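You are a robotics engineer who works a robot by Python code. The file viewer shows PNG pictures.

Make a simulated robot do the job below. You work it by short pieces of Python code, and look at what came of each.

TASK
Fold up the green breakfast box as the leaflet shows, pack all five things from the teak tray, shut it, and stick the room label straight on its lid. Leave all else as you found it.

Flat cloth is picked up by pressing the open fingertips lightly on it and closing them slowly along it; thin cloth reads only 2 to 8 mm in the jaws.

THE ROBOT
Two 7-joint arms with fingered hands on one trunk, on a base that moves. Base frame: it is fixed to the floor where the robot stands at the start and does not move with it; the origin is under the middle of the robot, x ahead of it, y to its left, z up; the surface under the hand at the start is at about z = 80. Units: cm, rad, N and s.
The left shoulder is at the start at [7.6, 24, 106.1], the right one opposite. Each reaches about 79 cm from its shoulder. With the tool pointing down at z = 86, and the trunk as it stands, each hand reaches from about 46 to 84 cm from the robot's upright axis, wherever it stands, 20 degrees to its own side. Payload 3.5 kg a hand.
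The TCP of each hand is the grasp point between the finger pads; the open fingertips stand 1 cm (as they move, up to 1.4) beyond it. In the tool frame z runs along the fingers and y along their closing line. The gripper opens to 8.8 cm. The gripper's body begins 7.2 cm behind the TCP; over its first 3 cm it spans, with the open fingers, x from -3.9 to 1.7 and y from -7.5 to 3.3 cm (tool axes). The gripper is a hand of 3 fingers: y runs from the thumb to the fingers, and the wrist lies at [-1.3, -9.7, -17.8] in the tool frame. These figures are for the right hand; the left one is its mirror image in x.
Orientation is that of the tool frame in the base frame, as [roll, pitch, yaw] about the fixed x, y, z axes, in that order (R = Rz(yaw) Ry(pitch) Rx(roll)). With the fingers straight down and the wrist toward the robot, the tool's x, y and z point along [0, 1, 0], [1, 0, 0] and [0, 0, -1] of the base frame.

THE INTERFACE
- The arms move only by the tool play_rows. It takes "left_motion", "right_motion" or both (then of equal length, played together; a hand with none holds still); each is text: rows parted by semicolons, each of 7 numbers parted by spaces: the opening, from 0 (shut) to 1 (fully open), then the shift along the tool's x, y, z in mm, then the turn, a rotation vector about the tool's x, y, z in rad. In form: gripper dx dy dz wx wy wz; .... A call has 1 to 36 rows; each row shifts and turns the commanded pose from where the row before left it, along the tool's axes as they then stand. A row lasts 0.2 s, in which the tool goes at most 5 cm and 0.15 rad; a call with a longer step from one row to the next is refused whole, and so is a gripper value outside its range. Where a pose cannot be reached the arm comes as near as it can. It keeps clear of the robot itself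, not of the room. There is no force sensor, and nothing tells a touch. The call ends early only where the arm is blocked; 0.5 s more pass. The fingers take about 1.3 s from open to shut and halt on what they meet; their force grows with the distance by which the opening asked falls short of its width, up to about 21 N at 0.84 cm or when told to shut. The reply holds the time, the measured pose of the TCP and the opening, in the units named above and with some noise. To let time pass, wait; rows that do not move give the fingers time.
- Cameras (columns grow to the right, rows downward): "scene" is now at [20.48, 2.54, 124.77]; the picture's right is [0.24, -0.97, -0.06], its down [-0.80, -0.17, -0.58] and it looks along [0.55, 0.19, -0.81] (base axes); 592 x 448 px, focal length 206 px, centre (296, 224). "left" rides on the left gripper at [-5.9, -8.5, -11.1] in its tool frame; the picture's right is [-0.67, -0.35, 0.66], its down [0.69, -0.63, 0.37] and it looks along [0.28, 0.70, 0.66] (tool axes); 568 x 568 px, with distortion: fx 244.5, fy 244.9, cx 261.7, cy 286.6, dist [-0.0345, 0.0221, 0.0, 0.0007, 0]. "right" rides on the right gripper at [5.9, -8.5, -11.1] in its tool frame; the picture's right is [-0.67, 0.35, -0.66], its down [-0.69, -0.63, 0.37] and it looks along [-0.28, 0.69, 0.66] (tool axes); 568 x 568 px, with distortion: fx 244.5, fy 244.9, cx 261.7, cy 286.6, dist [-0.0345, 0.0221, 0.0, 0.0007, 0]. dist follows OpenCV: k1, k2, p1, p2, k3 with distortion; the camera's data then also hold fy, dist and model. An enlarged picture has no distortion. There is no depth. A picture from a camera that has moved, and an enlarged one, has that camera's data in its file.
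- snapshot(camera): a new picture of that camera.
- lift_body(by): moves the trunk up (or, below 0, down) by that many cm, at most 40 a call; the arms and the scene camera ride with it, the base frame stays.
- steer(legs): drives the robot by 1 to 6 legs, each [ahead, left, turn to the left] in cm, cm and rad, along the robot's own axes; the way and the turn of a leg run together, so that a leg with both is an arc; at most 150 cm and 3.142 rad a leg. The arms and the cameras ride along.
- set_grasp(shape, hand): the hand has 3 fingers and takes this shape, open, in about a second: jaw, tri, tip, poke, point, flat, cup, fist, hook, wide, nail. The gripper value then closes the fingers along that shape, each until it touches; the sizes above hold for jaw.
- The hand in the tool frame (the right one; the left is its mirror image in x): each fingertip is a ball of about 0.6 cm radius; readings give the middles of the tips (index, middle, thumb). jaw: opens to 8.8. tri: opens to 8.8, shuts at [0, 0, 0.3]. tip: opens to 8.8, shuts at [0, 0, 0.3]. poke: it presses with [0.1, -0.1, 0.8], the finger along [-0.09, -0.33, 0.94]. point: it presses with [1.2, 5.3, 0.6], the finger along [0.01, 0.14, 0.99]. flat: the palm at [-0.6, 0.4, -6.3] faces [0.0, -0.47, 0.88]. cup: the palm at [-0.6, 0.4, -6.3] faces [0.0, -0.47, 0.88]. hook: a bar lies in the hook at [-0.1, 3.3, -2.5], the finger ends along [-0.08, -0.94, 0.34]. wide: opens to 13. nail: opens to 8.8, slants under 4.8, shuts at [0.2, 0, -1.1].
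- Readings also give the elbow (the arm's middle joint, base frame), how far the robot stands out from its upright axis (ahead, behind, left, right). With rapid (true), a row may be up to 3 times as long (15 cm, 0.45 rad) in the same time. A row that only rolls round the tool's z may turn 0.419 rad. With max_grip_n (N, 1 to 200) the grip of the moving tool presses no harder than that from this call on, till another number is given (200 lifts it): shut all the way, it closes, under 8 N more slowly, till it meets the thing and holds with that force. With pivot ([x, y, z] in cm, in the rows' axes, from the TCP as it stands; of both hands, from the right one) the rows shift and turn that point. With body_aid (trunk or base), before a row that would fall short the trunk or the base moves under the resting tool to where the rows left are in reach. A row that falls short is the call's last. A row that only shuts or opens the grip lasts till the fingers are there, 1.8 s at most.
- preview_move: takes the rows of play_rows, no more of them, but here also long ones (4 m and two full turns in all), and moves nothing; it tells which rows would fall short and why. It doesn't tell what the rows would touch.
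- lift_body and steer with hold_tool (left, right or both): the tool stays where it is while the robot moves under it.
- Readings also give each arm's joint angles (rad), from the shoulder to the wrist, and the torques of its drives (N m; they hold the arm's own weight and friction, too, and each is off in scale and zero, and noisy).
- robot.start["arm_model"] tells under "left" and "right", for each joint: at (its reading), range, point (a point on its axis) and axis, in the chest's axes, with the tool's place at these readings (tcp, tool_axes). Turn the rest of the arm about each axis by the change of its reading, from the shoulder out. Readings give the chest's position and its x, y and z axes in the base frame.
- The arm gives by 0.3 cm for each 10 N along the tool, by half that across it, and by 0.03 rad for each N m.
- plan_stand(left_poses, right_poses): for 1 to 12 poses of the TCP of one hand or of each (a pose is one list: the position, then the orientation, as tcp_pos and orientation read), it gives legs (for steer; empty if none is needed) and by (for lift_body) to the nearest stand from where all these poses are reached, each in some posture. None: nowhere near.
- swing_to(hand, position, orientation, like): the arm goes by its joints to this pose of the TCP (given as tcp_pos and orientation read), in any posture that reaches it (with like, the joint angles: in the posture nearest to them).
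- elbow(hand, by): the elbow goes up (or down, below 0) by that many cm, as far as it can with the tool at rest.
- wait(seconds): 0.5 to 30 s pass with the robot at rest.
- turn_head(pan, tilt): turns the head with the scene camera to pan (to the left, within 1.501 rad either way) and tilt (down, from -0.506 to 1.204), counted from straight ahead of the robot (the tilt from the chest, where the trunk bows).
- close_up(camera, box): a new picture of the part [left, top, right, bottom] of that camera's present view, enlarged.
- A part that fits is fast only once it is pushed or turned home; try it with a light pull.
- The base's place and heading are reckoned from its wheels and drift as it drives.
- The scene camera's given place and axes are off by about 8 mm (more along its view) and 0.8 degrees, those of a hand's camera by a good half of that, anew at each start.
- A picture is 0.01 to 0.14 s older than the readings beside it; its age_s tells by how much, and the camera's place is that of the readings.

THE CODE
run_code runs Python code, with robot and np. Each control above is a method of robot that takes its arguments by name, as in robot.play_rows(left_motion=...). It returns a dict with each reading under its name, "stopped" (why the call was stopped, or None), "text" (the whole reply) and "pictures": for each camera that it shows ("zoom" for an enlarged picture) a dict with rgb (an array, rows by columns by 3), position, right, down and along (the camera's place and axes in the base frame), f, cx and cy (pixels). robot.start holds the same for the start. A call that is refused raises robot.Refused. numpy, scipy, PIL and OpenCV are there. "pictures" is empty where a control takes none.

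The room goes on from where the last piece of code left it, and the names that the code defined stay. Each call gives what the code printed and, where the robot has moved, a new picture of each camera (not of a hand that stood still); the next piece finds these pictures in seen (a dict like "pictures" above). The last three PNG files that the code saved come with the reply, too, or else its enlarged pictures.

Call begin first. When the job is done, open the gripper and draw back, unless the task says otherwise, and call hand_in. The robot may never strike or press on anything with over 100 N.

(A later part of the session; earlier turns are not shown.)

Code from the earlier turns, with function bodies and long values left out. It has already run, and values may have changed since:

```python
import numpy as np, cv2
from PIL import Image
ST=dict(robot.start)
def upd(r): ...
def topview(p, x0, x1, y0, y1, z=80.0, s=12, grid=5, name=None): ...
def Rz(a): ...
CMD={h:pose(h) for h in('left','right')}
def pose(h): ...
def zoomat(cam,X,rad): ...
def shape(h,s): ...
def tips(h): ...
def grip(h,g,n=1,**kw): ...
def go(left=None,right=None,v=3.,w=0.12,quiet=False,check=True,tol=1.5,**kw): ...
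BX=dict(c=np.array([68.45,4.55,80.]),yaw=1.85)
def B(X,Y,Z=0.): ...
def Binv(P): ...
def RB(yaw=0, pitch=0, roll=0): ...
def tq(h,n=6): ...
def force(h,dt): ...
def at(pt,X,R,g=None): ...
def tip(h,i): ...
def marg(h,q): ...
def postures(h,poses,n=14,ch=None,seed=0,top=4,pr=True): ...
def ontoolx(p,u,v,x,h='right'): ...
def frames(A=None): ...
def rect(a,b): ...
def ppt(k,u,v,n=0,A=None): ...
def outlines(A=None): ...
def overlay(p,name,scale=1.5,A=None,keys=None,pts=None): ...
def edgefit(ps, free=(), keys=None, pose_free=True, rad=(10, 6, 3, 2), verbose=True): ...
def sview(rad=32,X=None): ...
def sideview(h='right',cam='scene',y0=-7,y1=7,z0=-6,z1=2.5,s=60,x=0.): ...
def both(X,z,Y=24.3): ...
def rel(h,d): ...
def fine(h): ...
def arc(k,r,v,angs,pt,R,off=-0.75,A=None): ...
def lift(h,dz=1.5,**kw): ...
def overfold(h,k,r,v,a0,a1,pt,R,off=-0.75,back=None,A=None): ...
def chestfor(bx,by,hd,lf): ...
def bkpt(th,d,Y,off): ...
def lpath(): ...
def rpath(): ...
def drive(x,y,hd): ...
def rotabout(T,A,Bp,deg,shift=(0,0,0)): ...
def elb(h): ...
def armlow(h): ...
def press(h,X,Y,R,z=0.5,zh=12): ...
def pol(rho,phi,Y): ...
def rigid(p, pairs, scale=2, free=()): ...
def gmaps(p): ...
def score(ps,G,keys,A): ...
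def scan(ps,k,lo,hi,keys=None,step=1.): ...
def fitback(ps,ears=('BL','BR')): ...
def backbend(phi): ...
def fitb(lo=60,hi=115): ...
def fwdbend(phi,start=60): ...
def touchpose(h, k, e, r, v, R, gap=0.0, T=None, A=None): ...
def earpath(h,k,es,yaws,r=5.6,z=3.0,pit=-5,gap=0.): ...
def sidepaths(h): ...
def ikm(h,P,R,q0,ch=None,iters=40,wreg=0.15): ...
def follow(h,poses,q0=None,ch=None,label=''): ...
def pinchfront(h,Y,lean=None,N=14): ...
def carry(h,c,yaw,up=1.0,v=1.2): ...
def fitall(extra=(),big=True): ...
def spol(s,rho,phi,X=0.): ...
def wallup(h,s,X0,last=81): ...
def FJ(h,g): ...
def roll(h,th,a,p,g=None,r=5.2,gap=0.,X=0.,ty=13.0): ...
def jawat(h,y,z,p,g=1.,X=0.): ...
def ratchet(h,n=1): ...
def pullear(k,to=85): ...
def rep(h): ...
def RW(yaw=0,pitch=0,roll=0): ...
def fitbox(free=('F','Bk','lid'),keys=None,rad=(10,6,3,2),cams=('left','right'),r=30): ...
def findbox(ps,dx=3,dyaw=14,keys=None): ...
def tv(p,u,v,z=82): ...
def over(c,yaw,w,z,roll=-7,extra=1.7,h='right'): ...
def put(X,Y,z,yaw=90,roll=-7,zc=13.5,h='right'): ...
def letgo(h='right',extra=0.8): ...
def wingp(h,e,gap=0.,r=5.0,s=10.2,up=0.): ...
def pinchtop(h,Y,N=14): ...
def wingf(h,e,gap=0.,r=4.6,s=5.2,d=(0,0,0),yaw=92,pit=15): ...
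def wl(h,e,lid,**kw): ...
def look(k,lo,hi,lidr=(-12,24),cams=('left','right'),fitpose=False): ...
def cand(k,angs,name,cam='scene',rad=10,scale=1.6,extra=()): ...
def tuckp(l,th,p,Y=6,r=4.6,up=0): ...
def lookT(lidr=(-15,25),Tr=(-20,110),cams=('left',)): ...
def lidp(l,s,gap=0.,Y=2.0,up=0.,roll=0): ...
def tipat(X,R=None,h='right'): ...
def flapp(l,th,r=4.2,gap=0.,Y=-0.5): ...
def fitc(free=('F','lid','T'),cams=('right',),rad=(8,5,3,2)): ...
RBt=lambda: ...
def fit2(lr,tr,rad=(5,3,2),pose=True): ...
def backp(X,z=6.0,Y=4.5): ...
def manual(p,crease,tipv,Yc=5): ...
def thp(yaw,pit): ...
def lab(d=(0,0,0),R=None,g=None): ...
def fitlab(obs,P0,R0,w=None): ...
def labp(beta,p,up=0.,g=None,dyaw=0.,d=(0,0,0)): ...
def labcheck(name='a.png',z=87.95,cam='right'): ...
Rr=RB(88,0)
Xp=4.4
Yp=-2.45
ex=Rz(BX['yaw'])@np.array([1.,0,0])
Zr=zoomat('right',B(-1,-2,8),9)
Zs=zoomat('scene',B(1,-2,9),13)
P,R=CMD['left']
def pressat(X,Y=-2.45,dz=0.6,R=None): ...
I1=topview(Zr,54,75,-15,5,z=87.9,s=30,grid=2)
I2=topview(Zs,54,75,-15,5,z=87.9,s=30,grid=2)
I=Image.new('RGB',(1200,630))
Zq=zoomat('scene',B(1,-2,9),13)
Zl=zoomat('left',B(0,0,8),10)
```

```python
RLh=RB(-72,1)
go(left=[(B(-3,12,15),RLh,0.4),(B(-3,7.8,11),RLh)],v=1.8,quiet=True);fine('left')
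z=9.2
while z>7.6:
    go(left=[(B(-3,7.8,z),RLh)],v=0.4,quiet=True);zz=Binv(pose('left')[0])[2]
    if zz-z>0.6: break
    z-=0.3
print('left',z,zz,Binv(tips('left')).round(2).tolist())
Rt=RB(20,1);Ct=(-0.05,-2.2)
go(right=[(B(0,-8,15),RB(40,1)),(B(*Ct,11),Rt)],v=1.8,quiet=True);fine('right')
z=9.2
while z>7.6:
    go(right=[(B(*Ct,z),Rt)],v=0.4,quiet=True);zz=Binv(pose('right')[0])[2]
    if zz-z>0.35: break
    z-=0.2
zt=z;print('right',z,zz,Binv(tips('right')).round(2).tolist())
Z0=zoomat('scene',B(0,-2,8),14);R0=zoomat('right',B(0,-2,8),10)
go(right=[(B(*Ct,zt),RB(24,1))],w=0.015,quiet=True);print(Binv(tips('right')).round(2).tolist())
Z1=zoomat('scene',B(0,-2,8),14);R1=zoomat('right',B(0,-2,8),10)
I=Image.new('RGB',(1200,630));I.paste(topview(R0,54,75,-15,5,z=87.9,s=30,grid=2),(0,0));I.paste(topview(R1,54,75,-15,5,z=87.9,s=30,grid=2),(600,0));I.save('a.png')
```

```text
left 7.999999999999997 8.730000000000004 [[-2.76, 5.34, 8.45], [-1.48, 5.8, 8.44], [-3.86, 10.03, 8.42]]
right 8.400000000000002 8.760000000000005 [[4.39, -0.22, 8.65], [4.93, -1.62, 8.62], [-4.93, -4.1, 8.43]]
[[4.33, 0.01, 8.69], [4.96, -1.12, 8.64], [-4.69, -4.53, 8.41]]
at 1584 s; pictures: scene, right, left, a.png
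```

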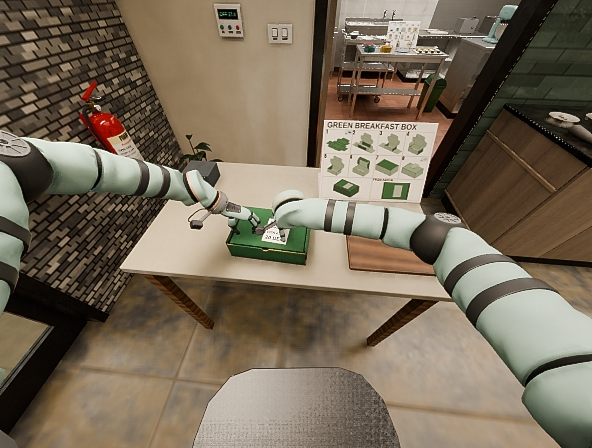

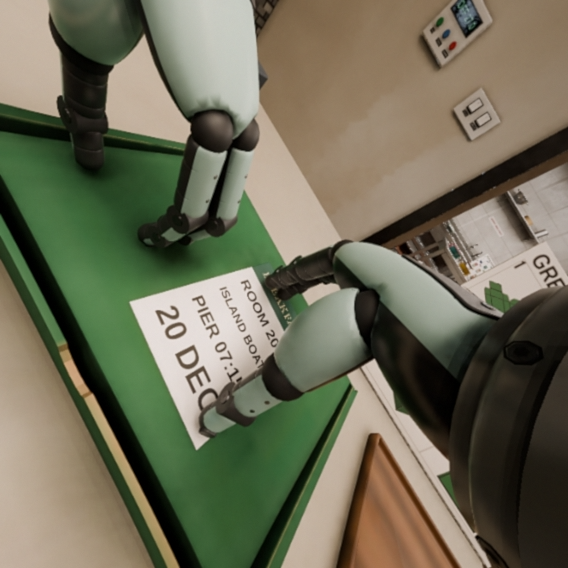

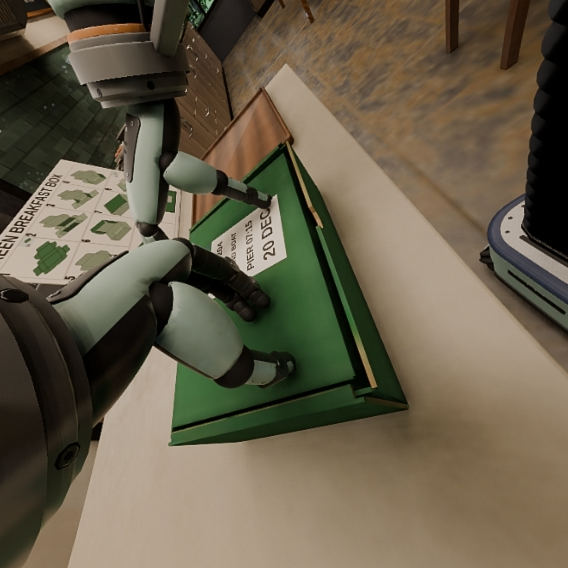

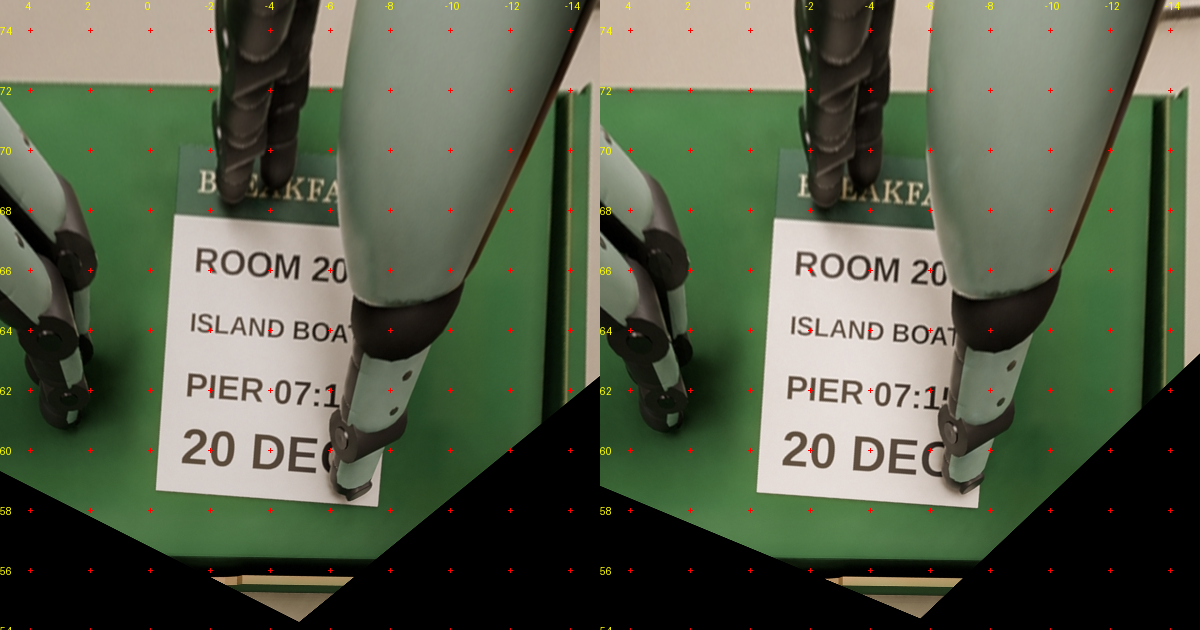

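```python
lift('right',3,v=0.8)
lift('left',3,v=0.8)
lift('right',8,v=2)
lift('left',8,v=2)
print(pose('left'),pose('right'))
import inspect
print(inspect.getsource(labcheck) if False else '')
```

```text
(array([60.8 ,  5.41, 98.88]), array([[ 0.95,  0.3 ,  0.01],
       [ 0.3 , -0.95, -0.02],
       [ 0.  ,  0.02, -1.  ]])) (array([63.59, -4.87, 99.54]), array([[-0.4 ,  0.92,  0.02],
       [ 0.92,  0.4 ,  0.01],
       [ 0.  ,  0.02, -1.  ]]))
at 1590 s; pictures: scene, right, left
```

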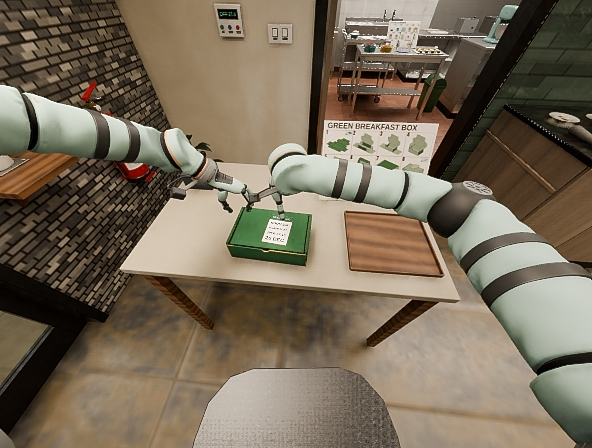

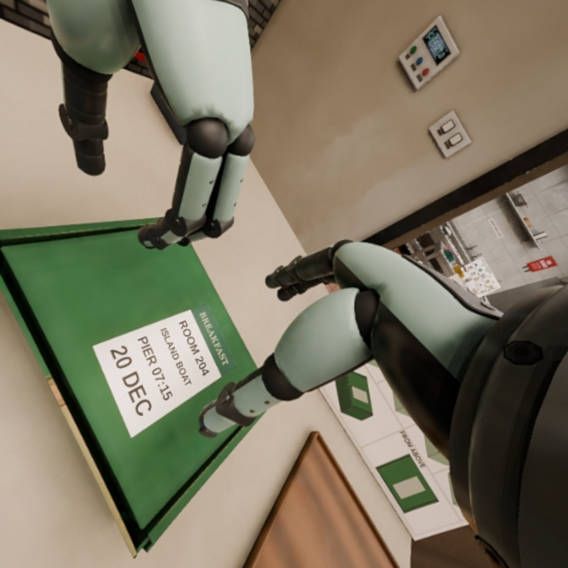

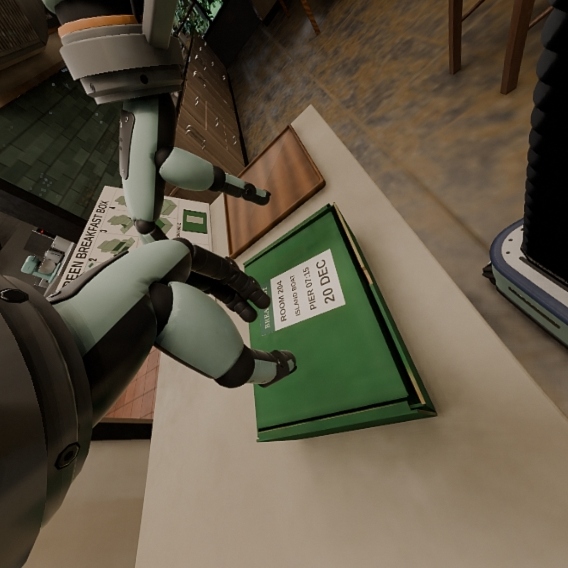

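```python
go(left=[((58,20,101),RW(-45),1.0)],v=3)
go(right=[((59,-22,102),RW(45),1.0)],v=3)
print(pose('left')[0],pose('right')[0])
try:
    print(labcheck())
except Exception as e:
    print('err',e)
```

```text
left at [ 57.69  20.12 100.68] err [-0.31  0.12 -0.32] rot [-0.3 -0.4  0. ] w 8.25 q [ 1.98  1.39 -2.23  1.66 -0.71  0.65  2.01]
right at [ 59.08 -22.39 101.98] err [ 0.08 -0.39 -0.02] rot [-0.1 -0.  -0. ] w 8.62 q [ 1.22  1.09 -0.98  2.06  1.54 -1.33  1.  ]
[ 57.65  20.05 100.77] [ 59.08 -22.39 101.98]
label edge -4.28 lid edge -0.81 -> -3.46
label edge -4.42 lid edge -0.91 -> -3.52
None
at 1594 s; pictures: scene, right, left, a.png
```

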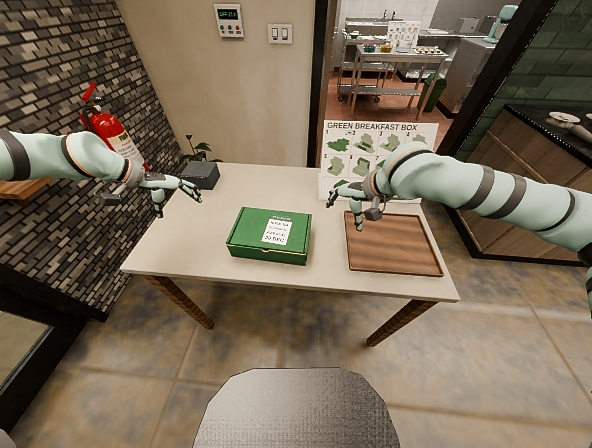

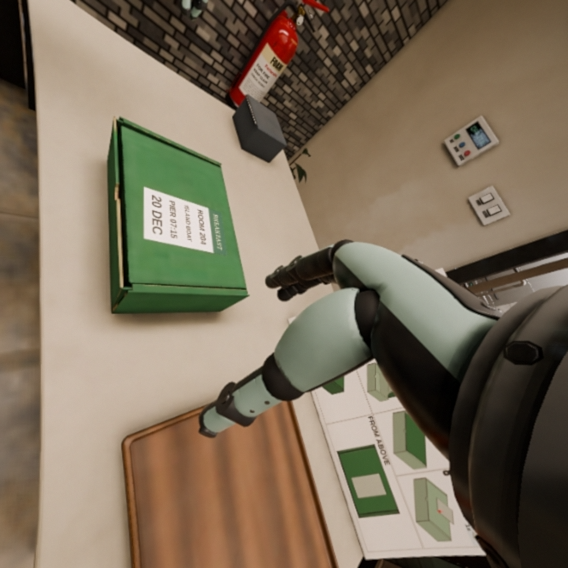

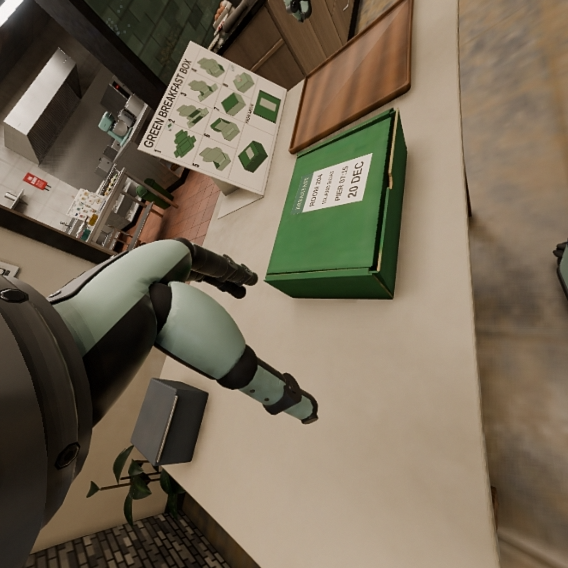

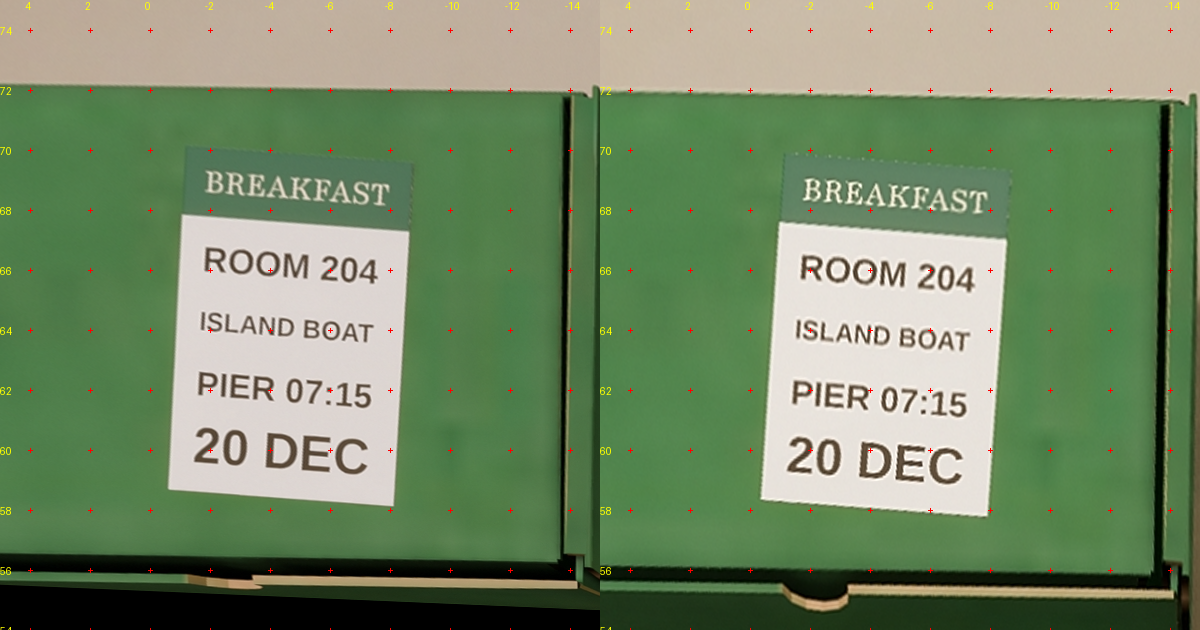

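```python
upd(robot.wait(seconds=8))
from PIL import Image
z1=robot.close_up(camera='scene',box=[215,185,325,275])['pictures']['zoom']['rgb']
z2=robot.close_up(camera='left',box=[130,30,300,200])['pictures']['zoom']['rgb']
z3=robot.close_up(camera='right',box=[70,100,290,320])['pictures']['zoom']['rgb']
Image.fromarray(np.array(z1,dtype=np.uint8)).save('f1.png')
Image.fromarray(np.array(z2,dtype=np.uint8)).rotate(-70,expand=True).save('f2.png')
Image.fromarray(np.array(z3,dtype=np.uint8)).rotate(90).save('f3.png')
```

```text
at 1602 s; pictures: scene, f1.png, f2.png, f3.png
```

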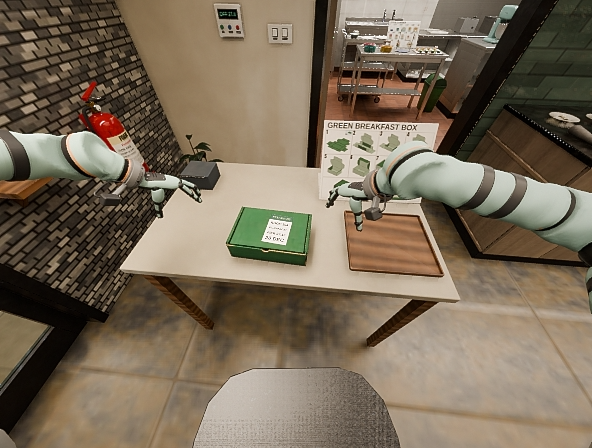

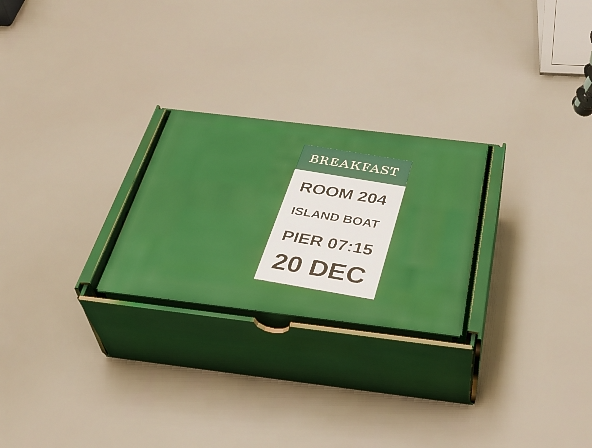

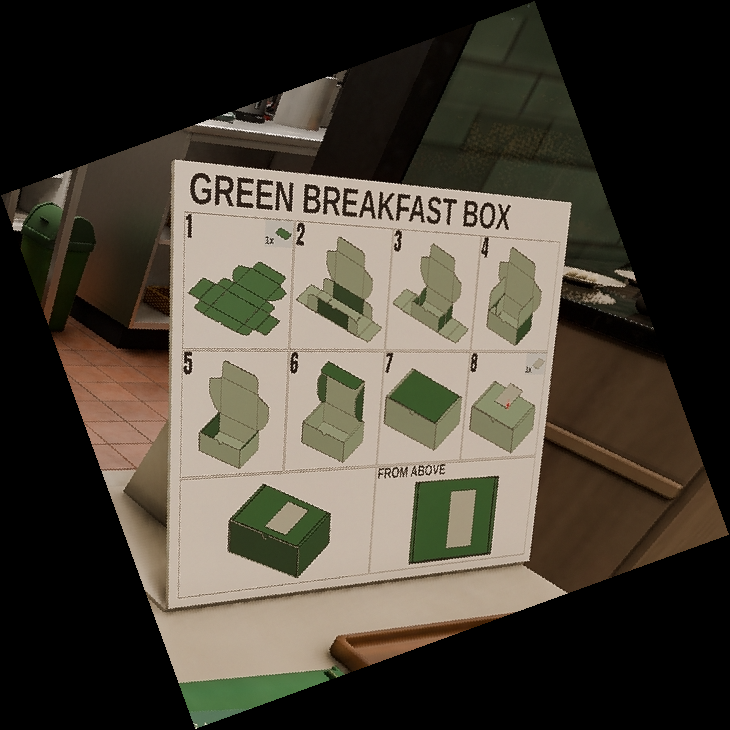

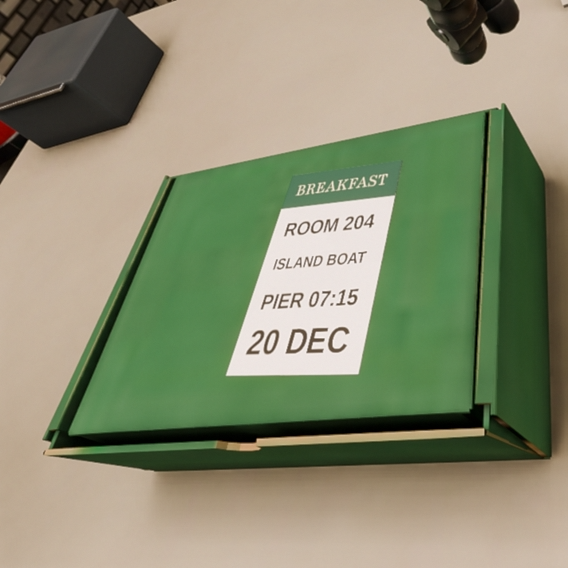

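Request:
hand_in()

```text
Handed in.
```

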